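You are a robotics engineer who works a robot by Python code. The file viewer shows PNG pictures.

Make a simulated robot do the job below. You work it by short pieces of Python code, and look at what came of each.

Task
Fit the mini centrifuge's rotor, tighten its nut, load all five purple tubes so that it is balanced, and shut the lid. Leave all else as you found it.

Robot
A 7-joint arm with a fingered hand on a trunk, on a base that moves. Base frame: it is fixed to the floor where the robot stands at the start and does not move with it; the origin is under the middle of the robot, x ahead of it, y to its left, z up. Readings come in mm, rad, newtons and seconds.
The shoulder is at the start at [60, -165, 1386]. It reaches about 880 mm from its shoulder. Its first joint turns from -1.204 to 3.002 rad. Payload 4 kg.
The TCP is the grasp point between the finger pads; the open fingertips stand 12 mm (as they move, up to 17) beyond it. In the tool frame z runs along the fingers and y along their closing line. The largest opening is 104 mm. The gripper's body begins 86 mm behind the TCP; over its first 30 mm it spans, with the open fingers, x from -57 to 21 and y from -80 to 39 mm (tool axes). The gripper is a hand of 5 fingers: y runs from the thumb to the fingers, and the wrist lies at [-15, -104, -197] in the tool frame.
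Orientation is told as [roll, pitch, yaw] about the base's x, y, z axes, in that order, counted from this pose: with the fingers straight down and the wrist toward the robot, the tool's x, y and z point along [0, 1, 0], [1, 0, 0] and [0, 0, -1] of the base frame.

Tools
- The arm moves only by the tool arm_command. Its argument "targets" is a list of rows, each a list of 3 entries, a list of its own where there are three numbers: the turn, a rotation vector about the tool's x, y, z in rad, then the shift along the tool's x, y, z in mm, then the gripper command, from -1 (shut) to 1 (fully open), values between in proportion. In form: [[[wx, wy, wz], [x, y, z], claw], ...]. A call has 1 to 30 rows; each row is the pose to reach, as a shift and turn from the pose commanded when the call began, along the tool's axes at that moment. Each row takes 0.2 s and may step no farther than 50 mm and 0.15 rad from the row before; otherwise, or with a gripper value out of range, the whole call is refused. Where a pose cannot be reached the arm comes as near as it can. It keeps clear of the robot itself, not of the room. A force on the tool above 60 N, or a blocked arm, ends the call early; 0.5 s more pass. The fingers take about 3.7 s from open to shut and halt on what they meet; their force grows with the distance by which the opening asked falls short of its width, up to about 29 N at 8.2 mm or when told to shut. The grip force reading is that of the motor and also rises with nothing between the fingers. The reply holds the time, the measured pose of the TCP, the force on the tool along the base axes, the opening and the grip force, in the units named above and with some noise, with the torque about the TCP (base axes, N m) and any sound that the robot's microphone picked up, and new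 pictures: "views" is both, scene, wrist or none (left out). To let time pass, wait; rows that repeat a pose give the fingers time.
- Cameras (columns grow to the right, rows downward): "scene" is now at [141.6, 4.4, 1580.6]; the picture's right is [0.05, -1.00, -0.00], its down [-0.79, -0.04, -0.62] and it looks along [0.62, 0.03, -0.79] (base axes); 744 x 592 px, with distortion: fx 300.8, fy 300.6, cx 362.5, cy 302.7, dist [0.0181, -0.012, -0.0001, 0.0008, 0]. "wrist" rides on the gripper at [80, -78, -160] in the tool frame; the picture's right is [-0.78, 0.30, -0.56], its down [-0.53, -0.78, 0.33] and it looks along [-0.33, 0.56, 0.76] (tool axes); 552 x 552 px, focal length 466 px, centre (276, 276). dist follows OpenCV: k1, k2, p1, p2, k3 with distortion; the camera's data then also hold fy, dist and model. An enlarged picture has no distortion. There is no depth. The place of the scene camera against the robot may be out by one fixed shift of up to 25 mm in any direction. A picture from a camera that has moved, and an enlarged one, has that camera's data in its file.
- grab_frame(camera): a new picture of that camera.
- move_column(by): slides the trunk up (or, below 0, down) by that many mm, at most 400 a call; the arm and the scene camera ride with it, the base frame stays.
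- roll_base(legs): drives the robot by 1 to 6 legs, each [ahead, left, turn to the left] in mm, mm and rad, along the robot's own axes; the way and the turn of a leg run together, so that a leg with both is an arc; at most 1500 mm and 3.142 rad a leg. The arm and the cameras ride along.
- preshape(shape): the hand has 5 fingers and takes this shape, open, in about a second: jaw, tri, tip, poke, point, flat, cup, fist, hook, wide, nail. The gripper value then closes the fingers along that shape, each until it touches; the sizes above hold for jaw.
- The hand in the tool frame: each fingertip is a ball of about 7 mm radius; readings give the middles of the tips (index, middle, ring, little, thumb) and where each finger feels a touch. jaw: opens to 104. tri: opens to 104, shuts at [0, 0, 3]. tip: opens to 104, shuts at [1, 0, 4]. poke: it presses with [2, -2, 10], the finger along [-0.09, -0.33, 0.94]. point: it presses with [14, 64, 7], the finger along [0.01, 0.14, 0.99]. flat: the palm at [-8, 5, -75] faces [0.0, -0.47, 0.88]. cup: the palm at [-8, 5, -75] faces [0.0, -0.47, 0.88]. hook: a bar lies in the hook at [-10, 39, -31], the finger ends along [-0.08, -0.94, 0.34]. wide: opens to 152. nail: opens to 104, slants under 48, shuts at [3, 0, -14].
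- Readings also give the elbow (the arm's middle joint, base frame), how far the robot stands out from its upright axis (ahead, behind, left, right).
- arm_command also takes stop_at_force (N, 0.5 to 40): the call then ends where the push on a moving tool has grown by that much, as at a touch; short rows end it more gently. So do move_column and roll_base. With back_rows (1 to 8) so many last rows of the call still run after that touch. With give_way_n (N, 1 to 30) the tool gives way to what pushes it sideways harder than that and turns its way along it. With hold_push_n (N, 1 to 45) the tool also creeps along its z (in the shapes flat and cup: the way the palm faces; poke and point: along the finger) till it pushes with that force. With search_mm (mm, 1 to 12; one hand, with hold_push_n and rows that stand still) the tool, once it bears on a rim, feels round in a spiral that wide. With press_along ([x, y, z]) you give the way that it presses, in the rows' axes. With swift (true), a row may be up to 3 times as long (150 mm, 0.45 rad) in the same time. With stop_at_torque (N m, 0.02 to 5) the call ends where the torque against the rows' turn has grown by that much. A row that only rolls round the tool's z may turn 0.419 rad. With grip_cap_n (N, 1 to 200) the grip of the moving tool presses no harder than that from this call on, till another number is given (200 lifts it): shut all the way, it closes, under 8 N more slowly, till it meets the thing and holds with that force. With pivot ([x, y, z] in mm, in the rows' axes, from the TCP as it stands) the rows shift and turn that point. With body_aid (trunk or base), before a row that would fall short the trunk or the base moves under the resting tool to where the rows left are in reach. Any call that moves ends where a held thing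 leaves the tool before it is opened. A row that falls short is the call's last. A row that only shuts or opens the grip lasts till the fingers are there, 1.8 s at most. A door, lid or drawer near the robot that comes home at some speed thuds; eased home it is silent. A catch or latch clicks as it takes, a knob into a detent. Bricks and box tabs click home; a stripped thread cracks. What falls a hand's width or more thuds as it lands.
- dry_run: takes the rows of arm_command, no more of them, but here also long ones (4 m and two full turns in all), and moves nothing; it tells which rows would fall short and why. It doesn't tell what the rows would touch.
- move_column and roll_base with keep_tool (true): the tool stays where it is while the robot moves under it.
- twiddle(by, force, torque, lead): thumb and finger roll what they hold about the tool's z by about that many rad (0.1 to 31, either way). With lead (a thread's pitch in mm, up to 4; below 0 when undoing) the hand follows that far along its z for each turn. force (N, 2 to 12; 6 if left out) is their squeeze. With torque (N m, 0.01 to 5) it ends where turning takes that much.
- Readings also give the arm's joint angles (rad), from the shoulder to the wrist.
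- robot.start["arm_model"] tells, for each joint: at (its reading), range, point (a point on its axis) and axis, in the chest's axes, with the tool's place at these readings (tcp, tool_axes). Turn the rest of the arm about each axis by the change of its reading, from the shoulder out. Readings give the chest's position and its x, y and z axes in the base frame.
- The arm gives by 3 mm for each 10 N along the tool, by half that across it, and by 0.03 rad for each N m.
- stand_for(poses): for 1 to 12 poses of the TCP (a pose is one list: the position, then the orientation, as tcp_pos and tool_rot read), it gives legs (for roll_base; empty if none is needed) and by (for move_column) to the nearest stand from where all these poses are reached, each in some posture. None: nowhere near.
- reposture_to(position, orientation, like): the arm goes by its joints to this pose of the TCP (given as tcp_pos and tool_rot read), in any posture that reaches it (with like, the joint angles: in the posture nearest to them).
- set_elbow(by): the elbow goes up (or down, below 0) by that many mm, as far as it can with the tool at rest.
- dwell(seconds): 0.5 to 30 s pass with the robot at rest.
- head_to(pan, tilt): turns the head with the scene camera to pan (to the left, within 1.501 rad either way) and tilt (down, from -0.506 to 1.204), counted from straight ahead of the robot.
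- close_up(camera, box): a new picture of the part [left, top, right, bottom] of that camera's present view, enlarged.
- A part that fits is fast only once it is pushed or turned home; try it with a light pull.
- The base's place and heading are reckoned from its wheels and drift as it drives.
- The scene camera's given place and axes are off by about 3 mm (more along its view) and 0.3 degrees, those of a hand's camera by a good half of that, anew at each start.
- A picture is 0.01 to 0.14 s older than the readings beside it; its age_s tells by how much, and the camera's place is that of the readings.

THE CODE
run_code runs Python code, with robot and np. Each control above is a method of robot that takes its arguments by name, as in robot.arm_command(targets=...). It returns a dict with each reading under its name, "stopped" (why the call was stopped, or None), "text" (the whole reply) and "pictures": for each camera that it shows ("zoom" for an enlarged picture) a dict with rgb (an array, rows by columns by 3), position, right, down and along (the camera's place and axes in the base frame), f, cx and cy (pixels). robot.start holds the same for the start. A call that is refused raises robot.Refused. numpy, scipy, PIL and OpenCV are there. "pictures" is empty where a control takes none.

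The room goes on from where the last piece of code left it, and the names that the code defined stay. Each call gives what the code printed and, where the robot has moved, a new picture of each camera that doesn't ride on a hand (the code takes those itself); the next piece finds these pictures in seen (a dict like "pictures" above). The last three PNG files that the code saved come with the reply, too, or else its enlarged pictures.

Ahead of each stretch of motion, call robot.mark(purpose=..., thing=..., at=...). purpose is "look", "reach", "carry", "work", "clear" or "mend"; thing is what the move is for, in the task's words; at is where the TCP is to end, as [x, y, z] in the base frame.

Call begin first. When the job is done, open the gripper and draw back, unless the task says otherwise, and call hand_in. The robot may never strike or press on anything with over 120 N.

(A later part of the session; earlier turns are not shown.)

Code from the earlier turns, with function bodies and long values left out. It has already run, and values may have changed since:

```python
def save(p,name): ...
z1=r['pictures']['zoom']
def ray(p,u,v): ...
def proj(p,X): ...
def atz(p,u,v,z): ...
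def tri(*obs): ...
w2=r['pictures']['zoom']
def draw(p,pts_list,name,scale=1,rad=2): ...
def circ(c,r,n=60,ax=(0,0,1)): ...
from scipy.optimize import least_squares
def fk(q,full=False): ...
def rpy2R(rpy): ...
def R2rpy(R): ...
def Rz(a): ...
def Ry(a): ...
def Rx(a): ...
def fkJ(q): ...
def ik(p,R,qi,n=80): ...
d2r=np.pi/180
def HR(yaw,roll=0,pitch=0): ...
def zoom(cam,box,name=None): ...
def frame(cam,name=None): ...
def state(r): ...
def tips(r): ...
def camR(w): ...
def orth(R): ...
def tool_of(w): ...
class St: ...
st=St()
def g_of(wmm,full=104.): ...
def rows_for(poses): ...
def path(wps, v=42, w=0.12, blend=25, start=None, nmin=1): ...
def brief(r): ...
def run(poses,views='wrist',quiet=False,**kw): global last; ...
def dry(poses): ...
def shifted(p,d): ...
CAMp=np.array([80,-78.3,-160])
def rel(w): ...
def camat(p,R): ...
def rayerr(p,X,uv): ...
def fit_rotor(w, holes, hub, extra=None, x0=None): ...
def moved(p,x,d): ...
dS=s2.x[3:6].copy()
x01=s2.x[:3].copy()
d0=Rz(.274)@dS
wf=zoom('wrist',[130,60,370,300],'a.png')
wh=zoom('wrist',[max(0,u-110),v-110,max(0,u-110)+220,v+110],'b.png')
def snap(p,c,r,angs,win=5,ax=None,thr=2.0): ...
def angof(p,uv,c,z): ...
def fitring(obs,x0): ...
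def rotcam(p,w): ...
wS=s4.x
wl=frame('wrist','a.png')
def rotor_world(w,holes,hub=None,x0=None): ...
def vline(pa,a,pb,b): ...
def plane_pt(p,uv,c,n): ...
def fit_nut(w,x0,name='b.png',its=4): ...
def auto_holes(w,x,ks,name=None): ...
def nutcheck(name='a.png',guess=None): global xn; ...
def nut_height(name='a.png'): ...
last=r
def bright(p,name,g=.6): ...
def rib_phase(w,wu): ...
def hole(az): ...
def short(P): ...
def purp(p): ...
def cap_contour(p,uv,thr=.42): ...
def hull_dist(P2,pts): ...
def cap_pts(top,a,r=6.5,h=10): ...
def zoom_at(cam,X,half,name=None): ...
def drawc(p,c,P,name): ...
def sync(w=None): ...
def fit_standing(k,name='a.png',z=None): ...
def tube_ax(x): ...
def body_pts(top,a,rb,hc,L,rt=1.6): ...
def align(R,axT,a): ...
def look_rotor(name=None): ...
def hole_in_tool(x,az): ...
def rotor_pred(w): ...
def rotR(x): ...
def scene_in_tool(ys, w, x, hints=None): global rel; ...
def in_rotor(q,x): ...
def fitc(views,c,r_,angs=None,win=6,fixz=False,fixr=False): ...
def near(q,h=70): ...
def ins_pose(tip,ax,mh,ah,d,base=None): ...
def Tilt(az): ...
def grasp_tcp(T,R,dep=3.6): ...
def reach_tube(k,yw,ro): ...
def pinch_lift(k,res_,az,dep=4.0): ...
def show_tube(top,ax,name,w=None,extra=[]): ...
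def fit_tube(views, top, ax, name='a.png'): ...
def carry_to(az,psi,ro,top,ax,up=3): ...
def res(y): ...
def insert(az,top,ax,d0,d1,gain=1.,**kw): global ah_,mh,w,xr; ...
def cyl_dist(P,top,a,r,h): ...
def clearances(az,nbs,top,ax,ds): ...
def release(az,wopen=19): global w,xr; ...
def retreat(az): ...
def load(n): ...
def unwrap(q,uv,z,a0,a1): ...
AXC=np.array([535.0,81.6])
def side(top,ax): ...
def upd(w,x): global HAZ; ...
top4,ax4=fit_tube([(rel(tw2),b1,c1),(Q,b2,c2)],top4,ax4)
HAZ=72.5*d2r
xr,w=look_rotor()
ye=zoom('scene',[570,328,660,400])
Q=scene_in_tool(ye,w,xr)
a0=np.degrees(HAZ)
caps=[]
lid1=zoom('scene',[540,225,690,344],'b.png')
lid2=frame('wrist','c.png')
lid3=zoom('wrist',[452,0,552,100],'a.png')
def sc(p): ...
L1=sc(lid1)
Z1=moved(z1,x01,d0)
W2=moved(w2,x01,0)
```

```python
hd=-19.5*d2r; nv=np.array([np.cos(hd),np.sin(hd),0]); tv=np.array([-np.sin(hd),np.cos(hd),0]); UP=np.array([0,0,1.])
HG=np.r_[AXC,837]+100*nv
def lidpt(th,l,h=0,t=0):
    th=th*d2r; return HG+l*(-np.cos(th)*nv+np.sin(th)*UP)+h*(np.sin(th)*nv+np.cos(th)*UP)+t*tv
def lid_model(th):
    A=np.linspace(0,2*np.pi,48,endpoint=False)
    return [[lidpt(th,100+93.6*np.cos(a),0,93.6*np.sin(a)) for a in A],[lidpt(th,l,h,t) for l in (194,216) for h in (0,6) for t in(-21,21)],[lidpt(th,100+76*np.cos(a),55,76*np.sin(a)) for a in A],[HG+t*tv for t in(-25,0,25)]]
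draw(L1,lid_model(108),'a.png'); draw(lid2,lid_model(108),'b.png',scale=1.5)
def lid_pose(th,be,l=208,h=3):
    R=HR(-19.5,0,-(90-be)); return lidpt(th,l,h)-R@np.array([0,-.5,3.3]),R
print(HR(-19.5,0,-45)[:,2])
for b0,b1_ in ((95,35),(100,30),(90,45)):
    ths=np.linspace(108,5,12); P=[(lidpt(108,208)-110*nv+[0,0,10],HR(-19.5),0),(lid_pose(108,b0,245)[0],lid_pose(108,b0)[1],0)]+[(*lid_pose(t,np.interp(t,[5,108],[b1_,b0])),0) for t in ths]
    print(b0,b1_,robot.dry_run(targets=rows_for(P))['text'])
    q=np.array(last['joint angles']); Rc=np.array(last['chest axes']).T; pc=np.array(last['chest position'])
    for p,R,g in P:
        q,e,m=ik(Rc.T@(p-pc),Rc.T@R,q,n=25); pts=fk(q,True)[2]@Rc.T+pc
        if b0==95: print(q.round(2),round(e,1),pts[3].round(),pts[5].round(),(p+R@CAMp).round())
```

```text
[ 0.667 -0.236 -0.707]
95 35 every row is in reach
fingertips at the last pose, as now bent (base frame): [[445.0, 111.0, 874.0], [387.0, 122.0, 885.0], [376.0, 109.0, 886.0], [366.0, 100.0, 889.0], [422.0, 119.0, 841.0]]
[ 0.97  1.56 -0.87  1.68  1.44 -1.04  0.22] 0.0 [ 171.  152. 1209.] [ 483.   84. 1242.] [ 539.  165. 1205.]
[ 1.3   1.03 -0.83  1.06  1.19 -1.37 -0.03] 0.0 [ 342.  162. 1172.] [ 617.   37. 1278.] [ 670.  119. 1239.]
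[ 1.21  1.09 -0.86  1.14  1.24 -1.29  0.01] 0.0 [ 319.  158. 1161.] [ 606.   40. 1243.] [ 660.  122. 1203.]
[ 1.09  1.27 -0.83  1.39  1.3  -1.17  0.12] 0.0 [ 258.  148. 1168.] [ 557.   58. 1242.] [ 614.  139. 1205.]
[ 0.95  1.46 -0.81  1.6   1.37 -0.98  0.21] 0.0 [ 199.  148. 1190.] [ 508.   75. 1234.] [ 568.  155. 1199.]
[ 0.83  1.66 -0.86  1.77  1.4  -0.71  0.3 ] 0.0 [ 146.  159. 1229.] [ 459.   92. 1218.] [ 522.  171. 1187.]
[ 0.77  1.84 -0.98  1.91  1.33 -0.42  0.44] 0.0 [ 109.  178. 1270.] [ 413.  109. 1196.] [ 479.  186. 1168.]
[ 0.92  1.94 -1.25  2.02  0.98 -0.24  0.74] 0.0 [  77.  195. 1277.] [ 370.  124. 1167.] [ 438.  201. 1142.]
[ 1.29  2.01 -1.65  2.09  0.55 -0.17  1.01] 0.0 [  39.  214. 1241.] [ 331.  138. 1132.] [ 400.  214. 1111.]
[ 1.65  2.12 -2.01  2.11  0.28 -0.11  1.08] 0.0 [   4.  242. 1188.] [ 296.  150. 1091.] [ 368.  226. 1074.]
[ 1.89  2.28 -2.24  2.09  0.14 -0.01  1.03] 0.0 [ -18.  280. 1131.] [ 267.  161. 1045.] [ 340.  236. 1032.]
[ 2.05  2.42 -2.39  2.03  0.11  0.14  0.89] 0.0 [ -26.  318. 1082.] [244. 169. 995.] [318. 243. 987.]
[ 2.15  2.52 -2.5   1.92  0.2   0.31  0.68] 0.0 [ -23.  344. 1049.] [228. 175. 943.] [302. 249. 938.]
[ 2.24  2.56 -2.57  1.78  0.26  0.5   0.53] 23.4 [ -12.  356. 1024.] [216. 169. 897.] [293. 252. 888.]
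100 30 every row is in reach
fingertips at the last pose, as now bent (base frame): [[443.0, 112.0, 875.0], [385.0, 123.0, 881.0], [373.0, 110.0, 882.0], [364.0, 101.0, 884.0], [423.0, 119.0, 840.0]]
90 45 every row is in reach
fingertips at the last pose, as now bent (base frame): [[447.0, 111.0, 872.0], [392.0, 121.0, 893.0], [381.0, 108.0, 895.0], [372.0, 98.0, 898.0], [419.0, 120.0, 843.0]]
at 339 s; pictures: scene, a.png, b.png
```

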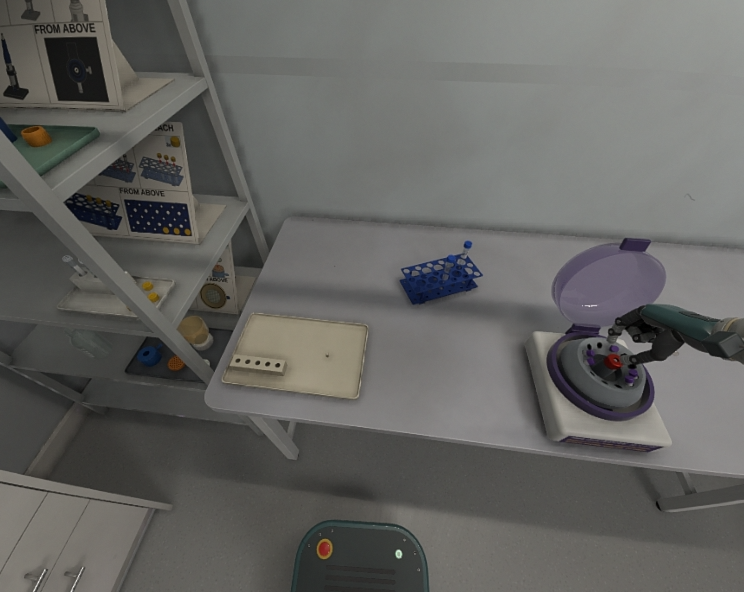

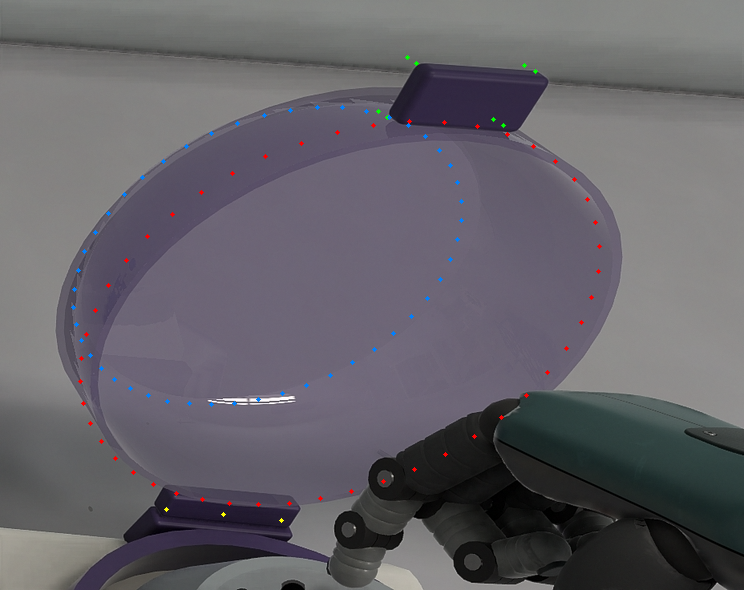

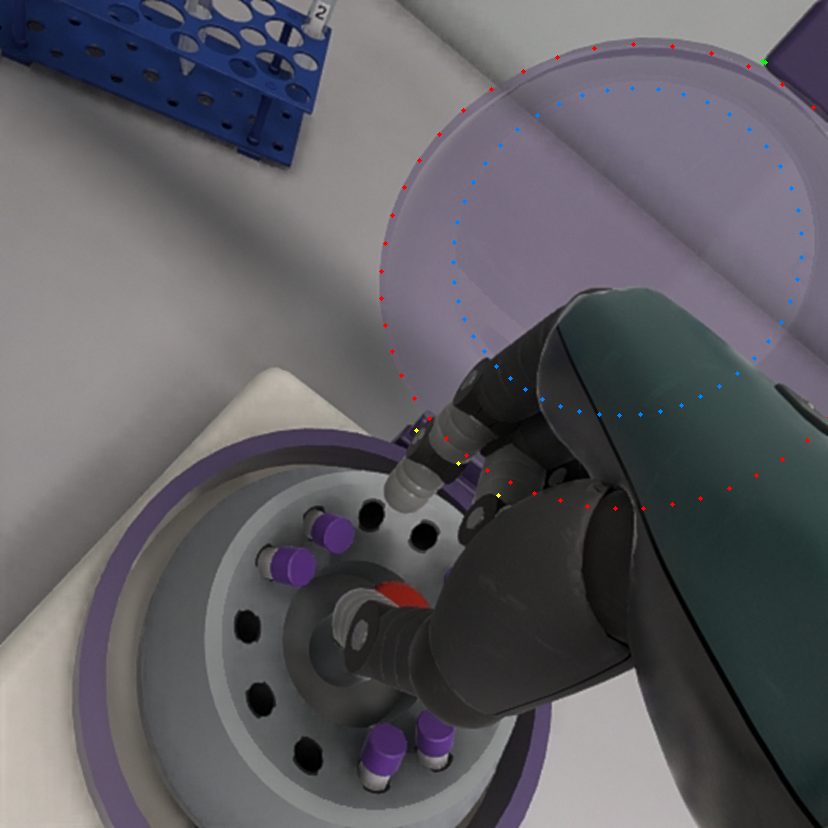

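```python
rimS=np.array([(300,168),(200,228),(130,305),(600,185),(621,255),(600,335),(560,388),(330,499),(140,481)],float)
rimW=np.array([(253,190),(281,100),(350,47),(440,26),(275,275)],float)
tabS=np.array([(389,112),(403,87),(418,64),(480,66),(540,70),(548,82),(533,107),(517,131),(455,128),(396,123)],float)
tabW=np.array([(316,235),(322,210),(420,98),(505,8),(340,272),(450,358),(545,445)],float)
def res(x):
    global nv,tv,HG
    hd=x[0]*d2r; nv=np.array([np.cos(hd),np.sin(hd),0]); tv=np.array([-np.sin(hd),np.cos(hd),0]); HG=np.r_[AXC,837]+x[1]*nv
    A=np.linspace(0,2*np.pi,72,endpoint=False); rim=lambda r_:[lidpt(x[2],x[1]+r_*np.cos(a),0,r_*np.sin(a)) for a in A]
    tab=[lidpt(x[2],l,h,t) for l in x[4:6] for h in x[6:8] for t in(-x[8],x[8])]
    return np.r_[hull_dist(proj(L1,rim(x[3]-4)),rimS[:3])*.5,hull_dist(proj(L1,rim(x[3])),rimS[3:]),hull_dist(proj(lid2,rim(x[3])),rimW)*1.5,hull_dist(proj(L1,tab),tabS),hull_dist(proj(lid3,tab),tabW)*.25,(x[7]-x[6]-6)*1]
s9=least_squares(res,[-19.5,100,105,94,194,216,8,14,21],loss='soft_l1'); res(s9.x); xl=s9.x; print(xl,np.std(s9.fun))
def lid_model(th):
    A=np.linspace(0,2*np.pi,48,endpoint=False)
    return [[lidpt(th,xl[1]+xl[3]*np.cos(a),0,xl[3]*np.sin(a)) for a in A],[lidpt(th,l,h,t) for l in xl[4:6] for h in xl[6:8] for t in(-xl[8],xl[8])],[lidpt(th,xl[1]+82*np.cos(a),60,82*np.sin(a)) for a in A],[HG+t*tv for t in(-25,0,25)]]
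draw(L1,lid_model(xl[2]),'a.png'); draw(wl,lid_model(xl[2]),'b.png',scale=1.5)
```

```text
[-19.845 100.172 103.828  95.038 192.82  216.811   9.952  13.286  22.852] 2.25684738898824
at 339 s; pictures: a.png, b.png
```

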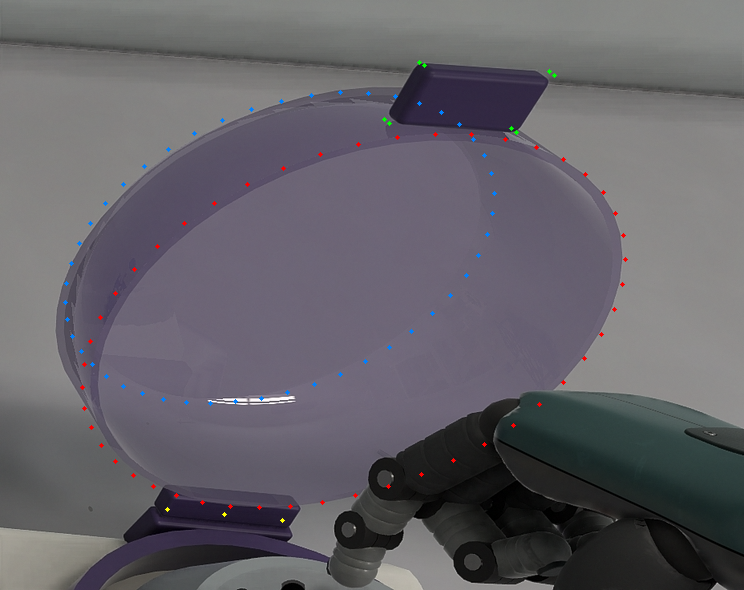

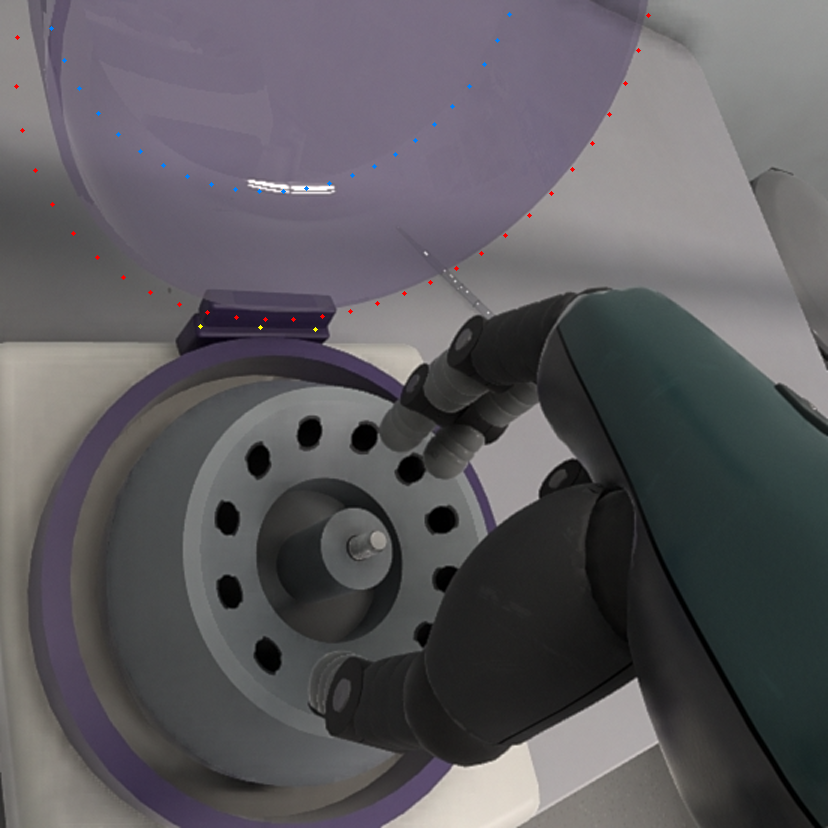

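```python
def lid_pose(th,be,l=207,h=11,ro=-15):
    R=HR(xl[0],0,-(90-be))@Ry(ro*d2r); return lidpt(th,l,h)-R@np.array([0,-.5,3.3]),R
print(np.degrees(R2rpy(lid_pose(104,90)[1])))
pA,RA=lid_pose(104,95,245)
robot.mark(purpose='reach',thing='lid',at=[float(v) for v in lid_pose(104,95)[0]])
P=path([([560,85,1040],HR(-15,-2),g_of(36)),(pA-45*nv+[0,0,14],RA,g_of(40)),(pA,RA,g_of(40))],v=32,blend=25)
ths=np.linspace(104,0,10)
print(short(P[::2]+[(*lid_pose(t,np.interp(t,[0,104],[28,95]),ro=np.interp(t,[0,104],[-28,-15])),0) for t in ths]))
r=run(P)
lw=frame('wrist'); draw(lw,lid_model(xl[2]),'a.png',scale=1.5); print(st.p,tool_of(lw)[0])
ls=zoom('scene',[590,195,700,283]); draw(sc(ls),lid_model(xl[2])+[tips(r)[[0,4]]],'b.png')
```

```text
[-15.      0.    -19.845]
every row is in reach
time: 341.9 | tcp_pos: [693.6, 24.4, 1077.5] | tool_rot: [-0.266, 0.081, -0.348] | wrist_force: [0.5, -0.7, -0.2] | moment: [0.0, -0.02, -0.01] | gripper_width: 38.5 | gripper_force: 0.0 | fingertips: [[0.0, 27.0, 3.5], [-9.5, -4.1, -46.5], [-24.9, -6.5, -55.8], [-36.7, -7.4, -62.2], [-0.8, -26.9, 3.0]] | joint angles: [1.307, 1.087, -0.929, 1.283, 1.007, -1.389, 0.059] | joints allow a turn about the tool's z of: [2.094, -1.047]
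[ 696.034   24.389 1075.193] [ 693.663   24.611 1078.797]
at 342 s; pictures: scene, a.png, b.png
```

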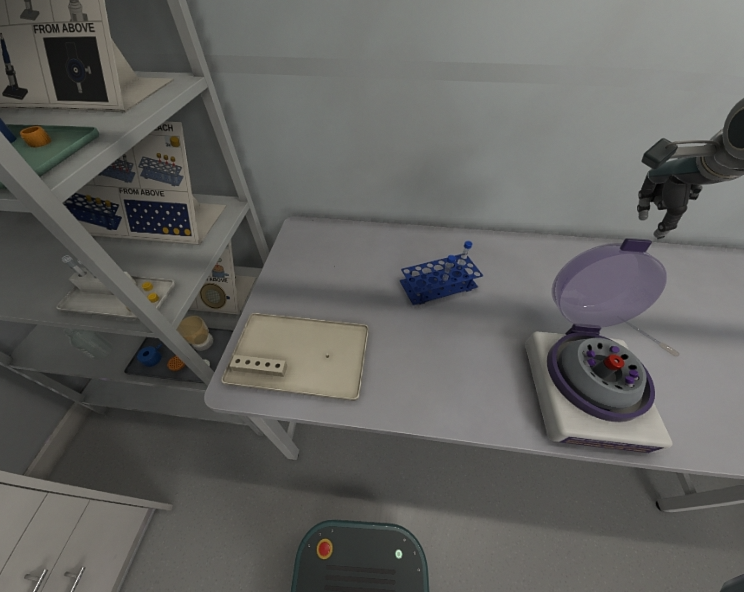

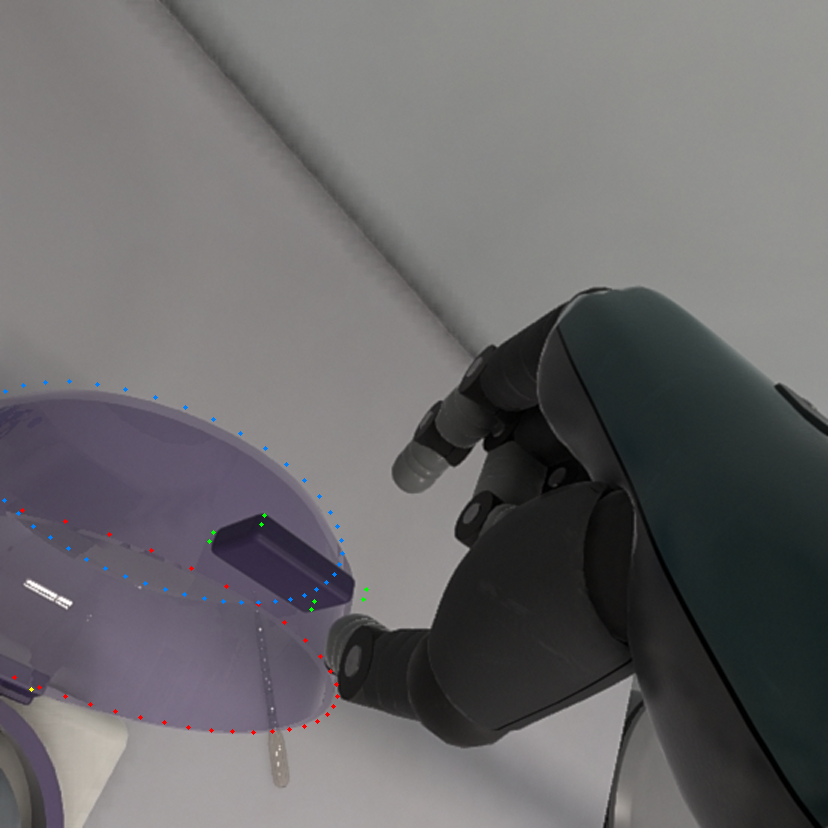

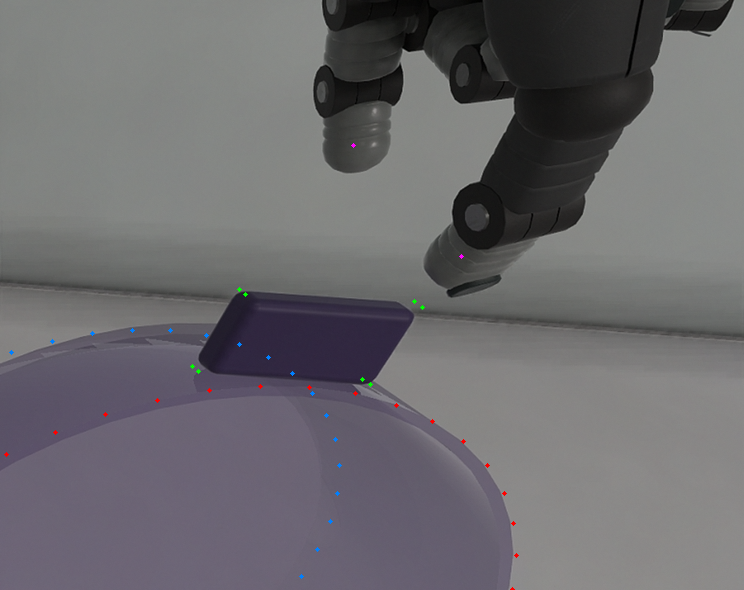

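```python
offL=np.array([2.4,-.2,-2.9])
def LP(th,l=206,g=g_of(15),h=12):
    p,R=lid_pose(th,np.interp(th,[0,104],[24,95]),l,h,np.interp(th,[0,104],[-28,-15])); return p+offL,R,g
r=run(path([LP(104,220,g_of(30)),LP(104,206,g_of(22))],v=10,blend=5)+[LP(104)])
robot.mark(purpose='work',thing='lid',at=[float(v) for v in LP(0)[0]])
r=run(path([LP(t) for t in (100,96,92,88,84,80,76,72)],v=6,blend=1),stop_at_force=8)
lw=zoom('wrist',[160,250,380,470]); draw(lw,lid_model(72),'a.png'); print(st.p,tool_of(lw)[0])
ls=zoom_at('scene',st.p,55); draw(sc(ls),lid_model(72)+[tips(r)[[0,4]]],'b.png')
```

```text
time: 345.7 | tcp_pos: [687.7, 26.0, 1036.1] | tool_rot: [-0.265, 0.079, -0.347] | wrist_force: [0.3, -0.4, -0.1] | moment: [0.02, -0.01, -0.02] | gripper_width: 15.4 | gripper_force: 0.1 | fingertips: [[1.2, 13.8, 4.2], [-9.5, -4.1, -46.5], [-24.9, -6.5, -55.8], [-36.7, -7.4, -62.2], [0.2, -15.7, 3.7]] | joint angles: [1.203, 1.124, -0.932, 1.335, 1.007, -1.302, 0.106] | joints allow a turn about the tool's z of: [2.269, -1.047]
time: 351.2 | tcp_pos: [580.2, 65.9, 1037.7] | tool_rot: [-0.336, -0.298, -0.344] | wrist_force: [0.6, -0.8, 0.7] | moment: [0.0, 0.01, 0.02] | gripper_width: 15.5 | gripper_force: 0.0 | fingertips: [[0.2, 14.3, 4.2], [-9.5, -4.1, -46.5], [-24.9, -6.5, -55.8], [-36.7, -7.4, -62.2], [0.2, -15.7, 3.7]] | touch: [[2.4, 13.1, 9.2], -, -, -, -] | joint angles: [0.944, 1.712, -1.068, 2.032, 0.696, -0.799, 0.782] | joints allow a turn about the tool's z of: [1.571, -3.491]
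[ 582.446   66.285 1036.857] [ 580.401   65.464 1038.321]
at 351 s; pictures: scene, a.png, b.png
```

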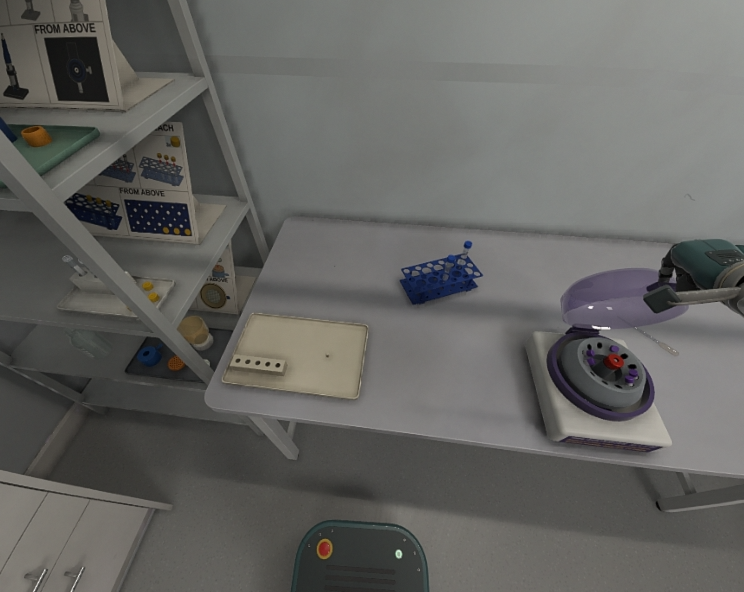

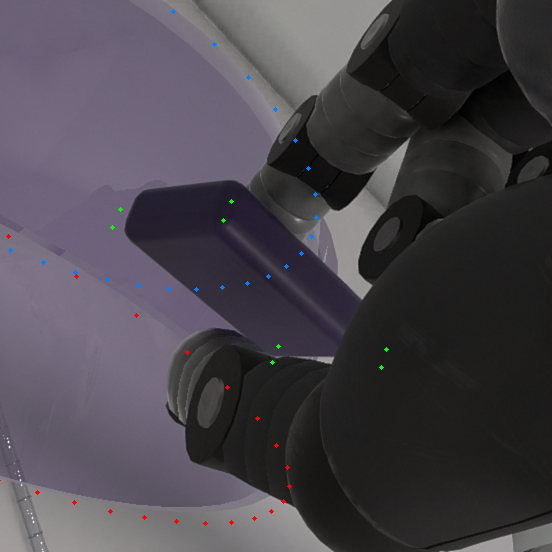

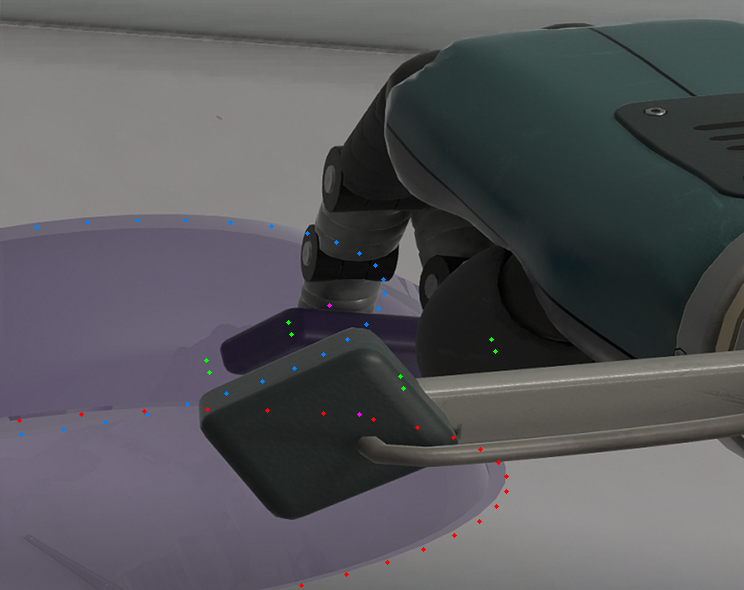

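```python
def LP(th,l=209,g=g_of(15),h=12):
    p,R=lid_pose(th,np.interp(th,[0,35,72],[18,44,73.2]),l,h,np.interp(th,[0,72],[-32,-19])); return p+offL+[0,0,1],R,g
print(short(path([LP(t) for t in np.arange(68,-1,-4)],v=15,blend=1)))
r=run(path([LP(t) for t in np.arange(68,31,-4)],v=15,blend=1))
lw=zoom('wrist',[160,250,380,470]); draw(lw,lid_model(32),'a.png'); print(st.p,tool_of(lw)[0],r['elbow'])
ls=zoom_at('scene',st.p,55); draw(sc(ls),lid_model(32)+[tips(r)[[0,4]]],'b.png')
```

```text
every row is in reach
time: 354.0 | tcp_pos: [467.4, 105.5, 958.9] | tool_rot: [-0.463, -0.847, -0.346] | wrist_force: [0.1, 0.7, 0.9] | moment: [0.0, 0.03, -0.04] | gripper_width: 17.3 | gripper_force: 0.0 | fingertips: [[-0.2, 15.4, 4.5], [-9.5, -4.1, -46.5], [-24.9, -6.5, -55.8], [-36.7, -7.4, -62.2], [0.2, -15.7, 3.7]] | joint angles: [1.082, 1.838, -2.04, 2.244, -0.965, -1.206, 2.114] | joints allow a turn about the tool's z of: [1.222, -2.443]
[469.62  107.413 958.375] [465.571 105.702 959.356] [87.6, 188.5, 1236.6]
at 354 s; pictures: scene, a.png, b.png
```

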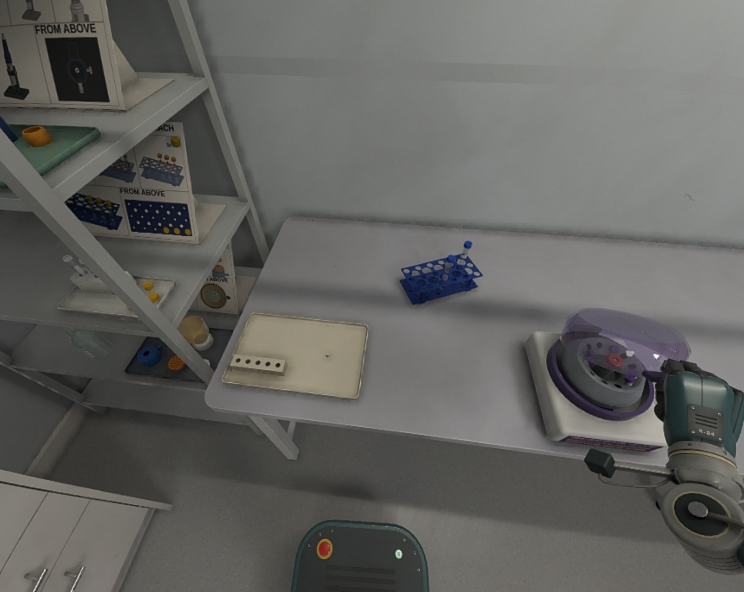

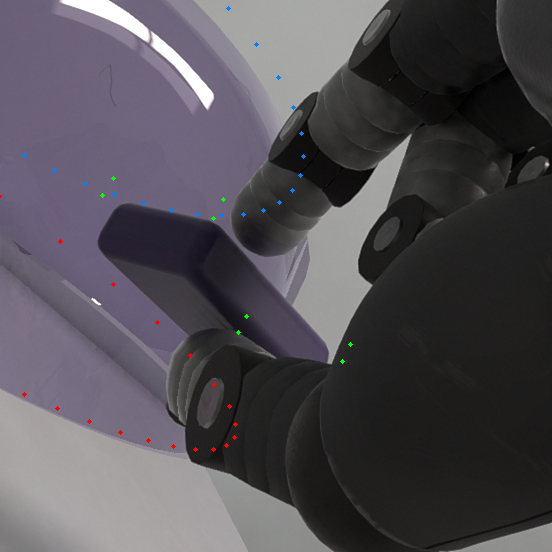

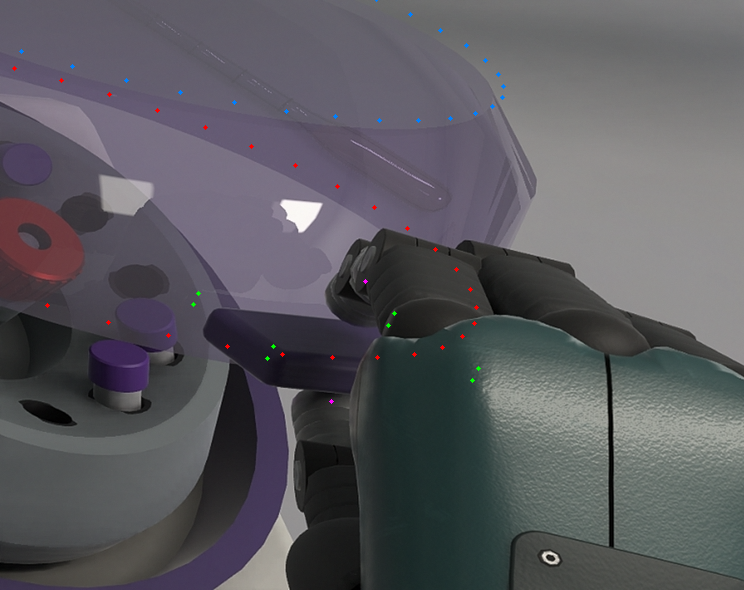

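```python
offL=offL+1.5*nv
r=run(path([LP(t) for t in (28,24,20,16,12,8,5)],v=13,blend=1))
r=run(path([LP(t) for t in (3,0.5)],v=3.5,blend=1),stop_at_force=5)
lw=zoom('wrist',[130,250,380,500]); draw(lw,lid_model(0),'a.png'); print(st.p,tool_of(lw)[0],r['elbow'])
ls=zoom('scene',[520,320,700,463]); draw(sc(ls),lid_model(0)+[tips(r)[[0,4]]],'b.png',rad=1)
```

```text
time: 357.2 | tcp_pos: [435.5, 117.1, 865.3] | tool_rot: [-0.533, -1.196, -0.356] | wrist_force: [-2.5, 0.7, -0.3] | moment: [-0.01, 0.02, 0.02] | gripper_width: 15.0 | gripper_force: 0.1 | fingertips: [[1.0, 13.8, 4.5], [-9.5, -4.1, -46.5], [-24.9, -6.5, -55.8], [-36.7, -7.4, -62.2], [0.2, -15.7, 3.7]] | touch: [[2.2, 15.8, 12.5], -, -, -, [-0.8, -9.6, 1.0]] | joint angles: [0.667, 1.332, -2.073, 1.829, -1.075, -1.984, 2.436] | joints allow a turn about the tool's z of: [4.538, -2.094]
time: 359.1 | tcp_pos: [433.6, 119.0, 851.7] | tool_rot: [-0.547, -1.256, -0.355] | wrist_force: [-2.2, -0.2, -0.1] | moment: [-0.03, -0.03, -0.02] | gripper_width: 15.2 | gripper_force: 0.0 | fingertips: [[0.7, 14.9, 3.6], [-9.5, -4.1, -46.5], [-24.9, -6.5, -55.8], [-36.7, -7.4, -62.2], [0.2, -15.7, 3.7]] | touch: [[2.8, 17.3, 12.3], -, -, -, -] | joint angles: [0.45, 1.269, -1.85, 1.73, -1.108, -2.012, 2.457] | joints allow a turn about the tool's z of: [4.538, -4.538] | heard: click
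[434.792 120.287 850.281] [432.223 120.084 850.55 ] [203.3, 169.6, 1100.4]
at 359 s; pictures: scene, a.png, b.png
```

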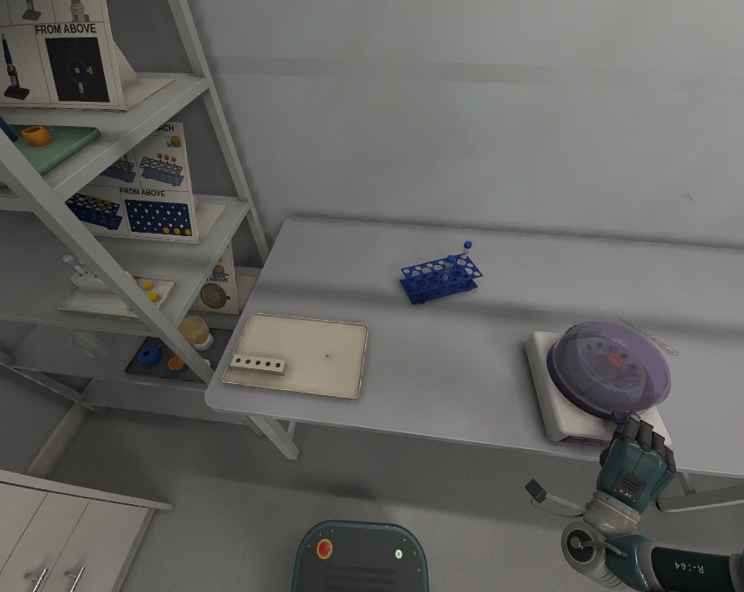

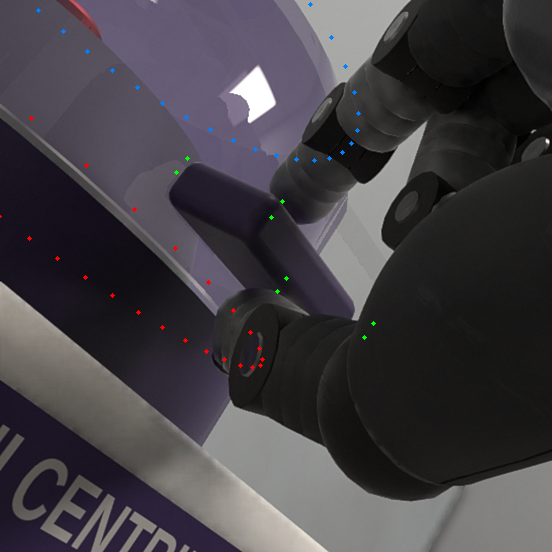

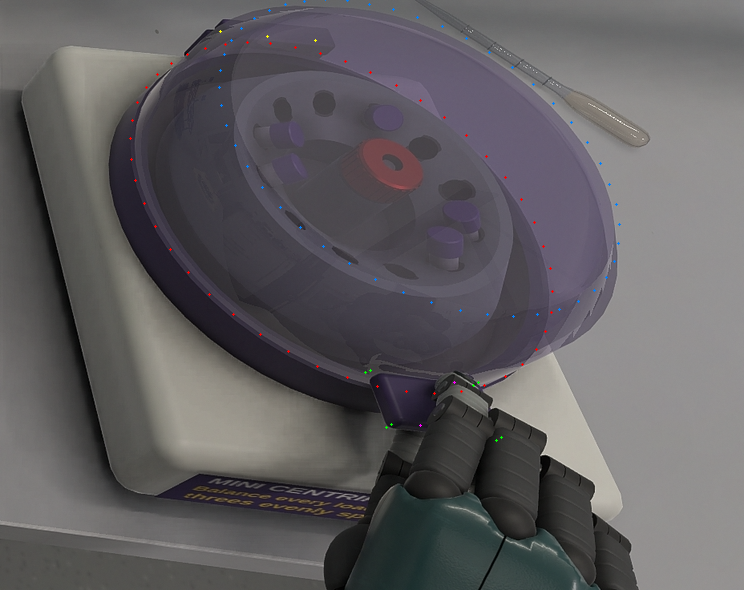

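```python
bright(zoom('wrist',[120,270,250,400]),'c.png',.55)
def RL(be,ro): return HR(xl[0],0,-(90-be))@Ry(ro*d2r)
pe=st.p-70*nv+[0,0,110]
P=path([(st.p-32*nv+[0,0,1],RL(21,-26),g_of(16)),(st.p-55*nv+[0,0,40],RL(30,-22),g_of(45)),(pe,RL(42,-22),1.0)],v=14,blend=10)
s=short(P); print(s)
if s.startswith('every'):
    robot.mark(purpose='clear',thing='lid',at=[float(v) for v in pe])
    r=run(P+[P[-1]])
    f1=zoom('scene',[520,310,700,453],'a.png'); f2=frame('wrist','b.png')
```

```text
every row is in reach
time: 362.4 | tcp_pos: [367.3, 141.9, 960.6] | tool_rot: [-0.388, -0.841, -0.347] | wrist_force: [0.8, -0.6, 0.7] | moment: [0.0, -0.01, -0.02] | gripper_width: 95.9 | gripper_force: 0.1 | fingertips: [[-0.1, 56.4, 2.5], [-9.5, -4.1, -46.5], [-24.9, -6.5, -55.8], [-36.7, -7.4, -62.2], [0.0, -59.4, 2.4]] | joint angles: [0.309, 1.946, -1.772, 2.321, -1.223, -1.538, 2.473] | joints allow a turn about the tool's z of: [1.047, -3.665]
at 363 s; pictures: scene, c.png, a.png, b.png
```

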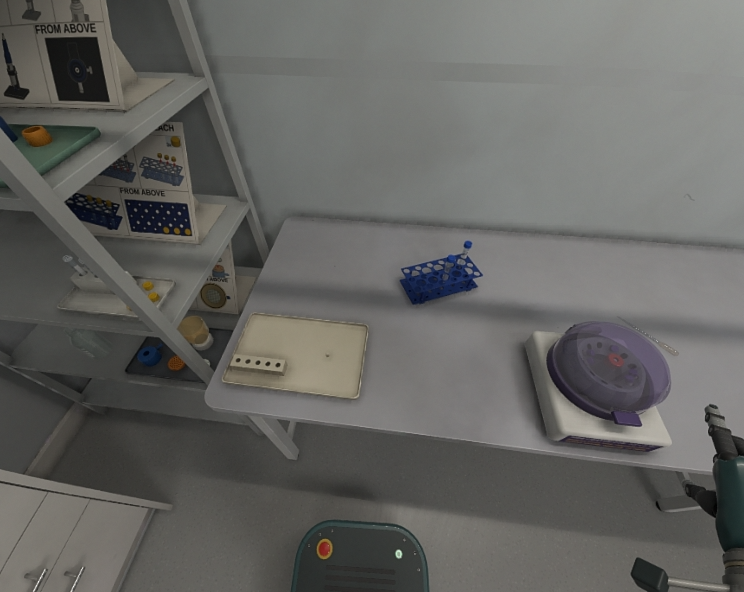

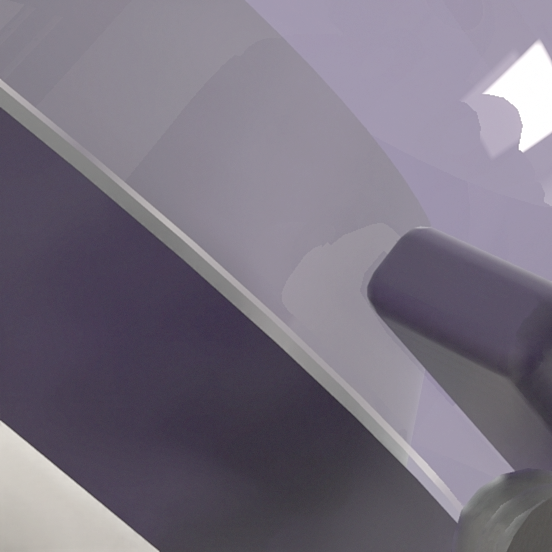

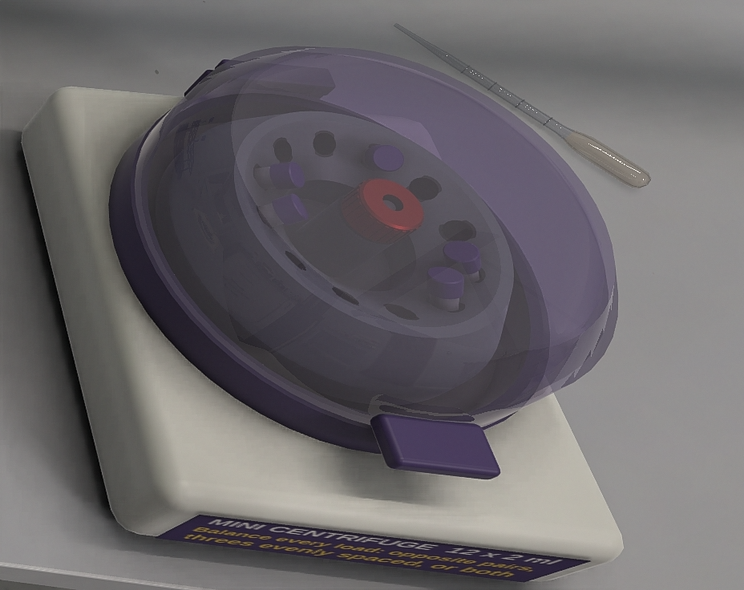

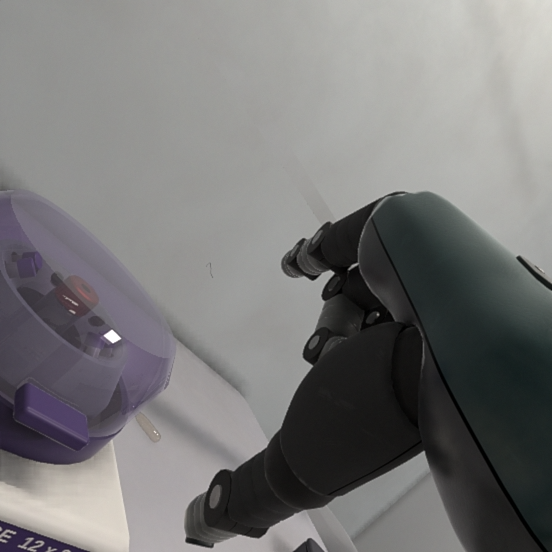

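Request:
hand_in()

```text
Handed in.
```

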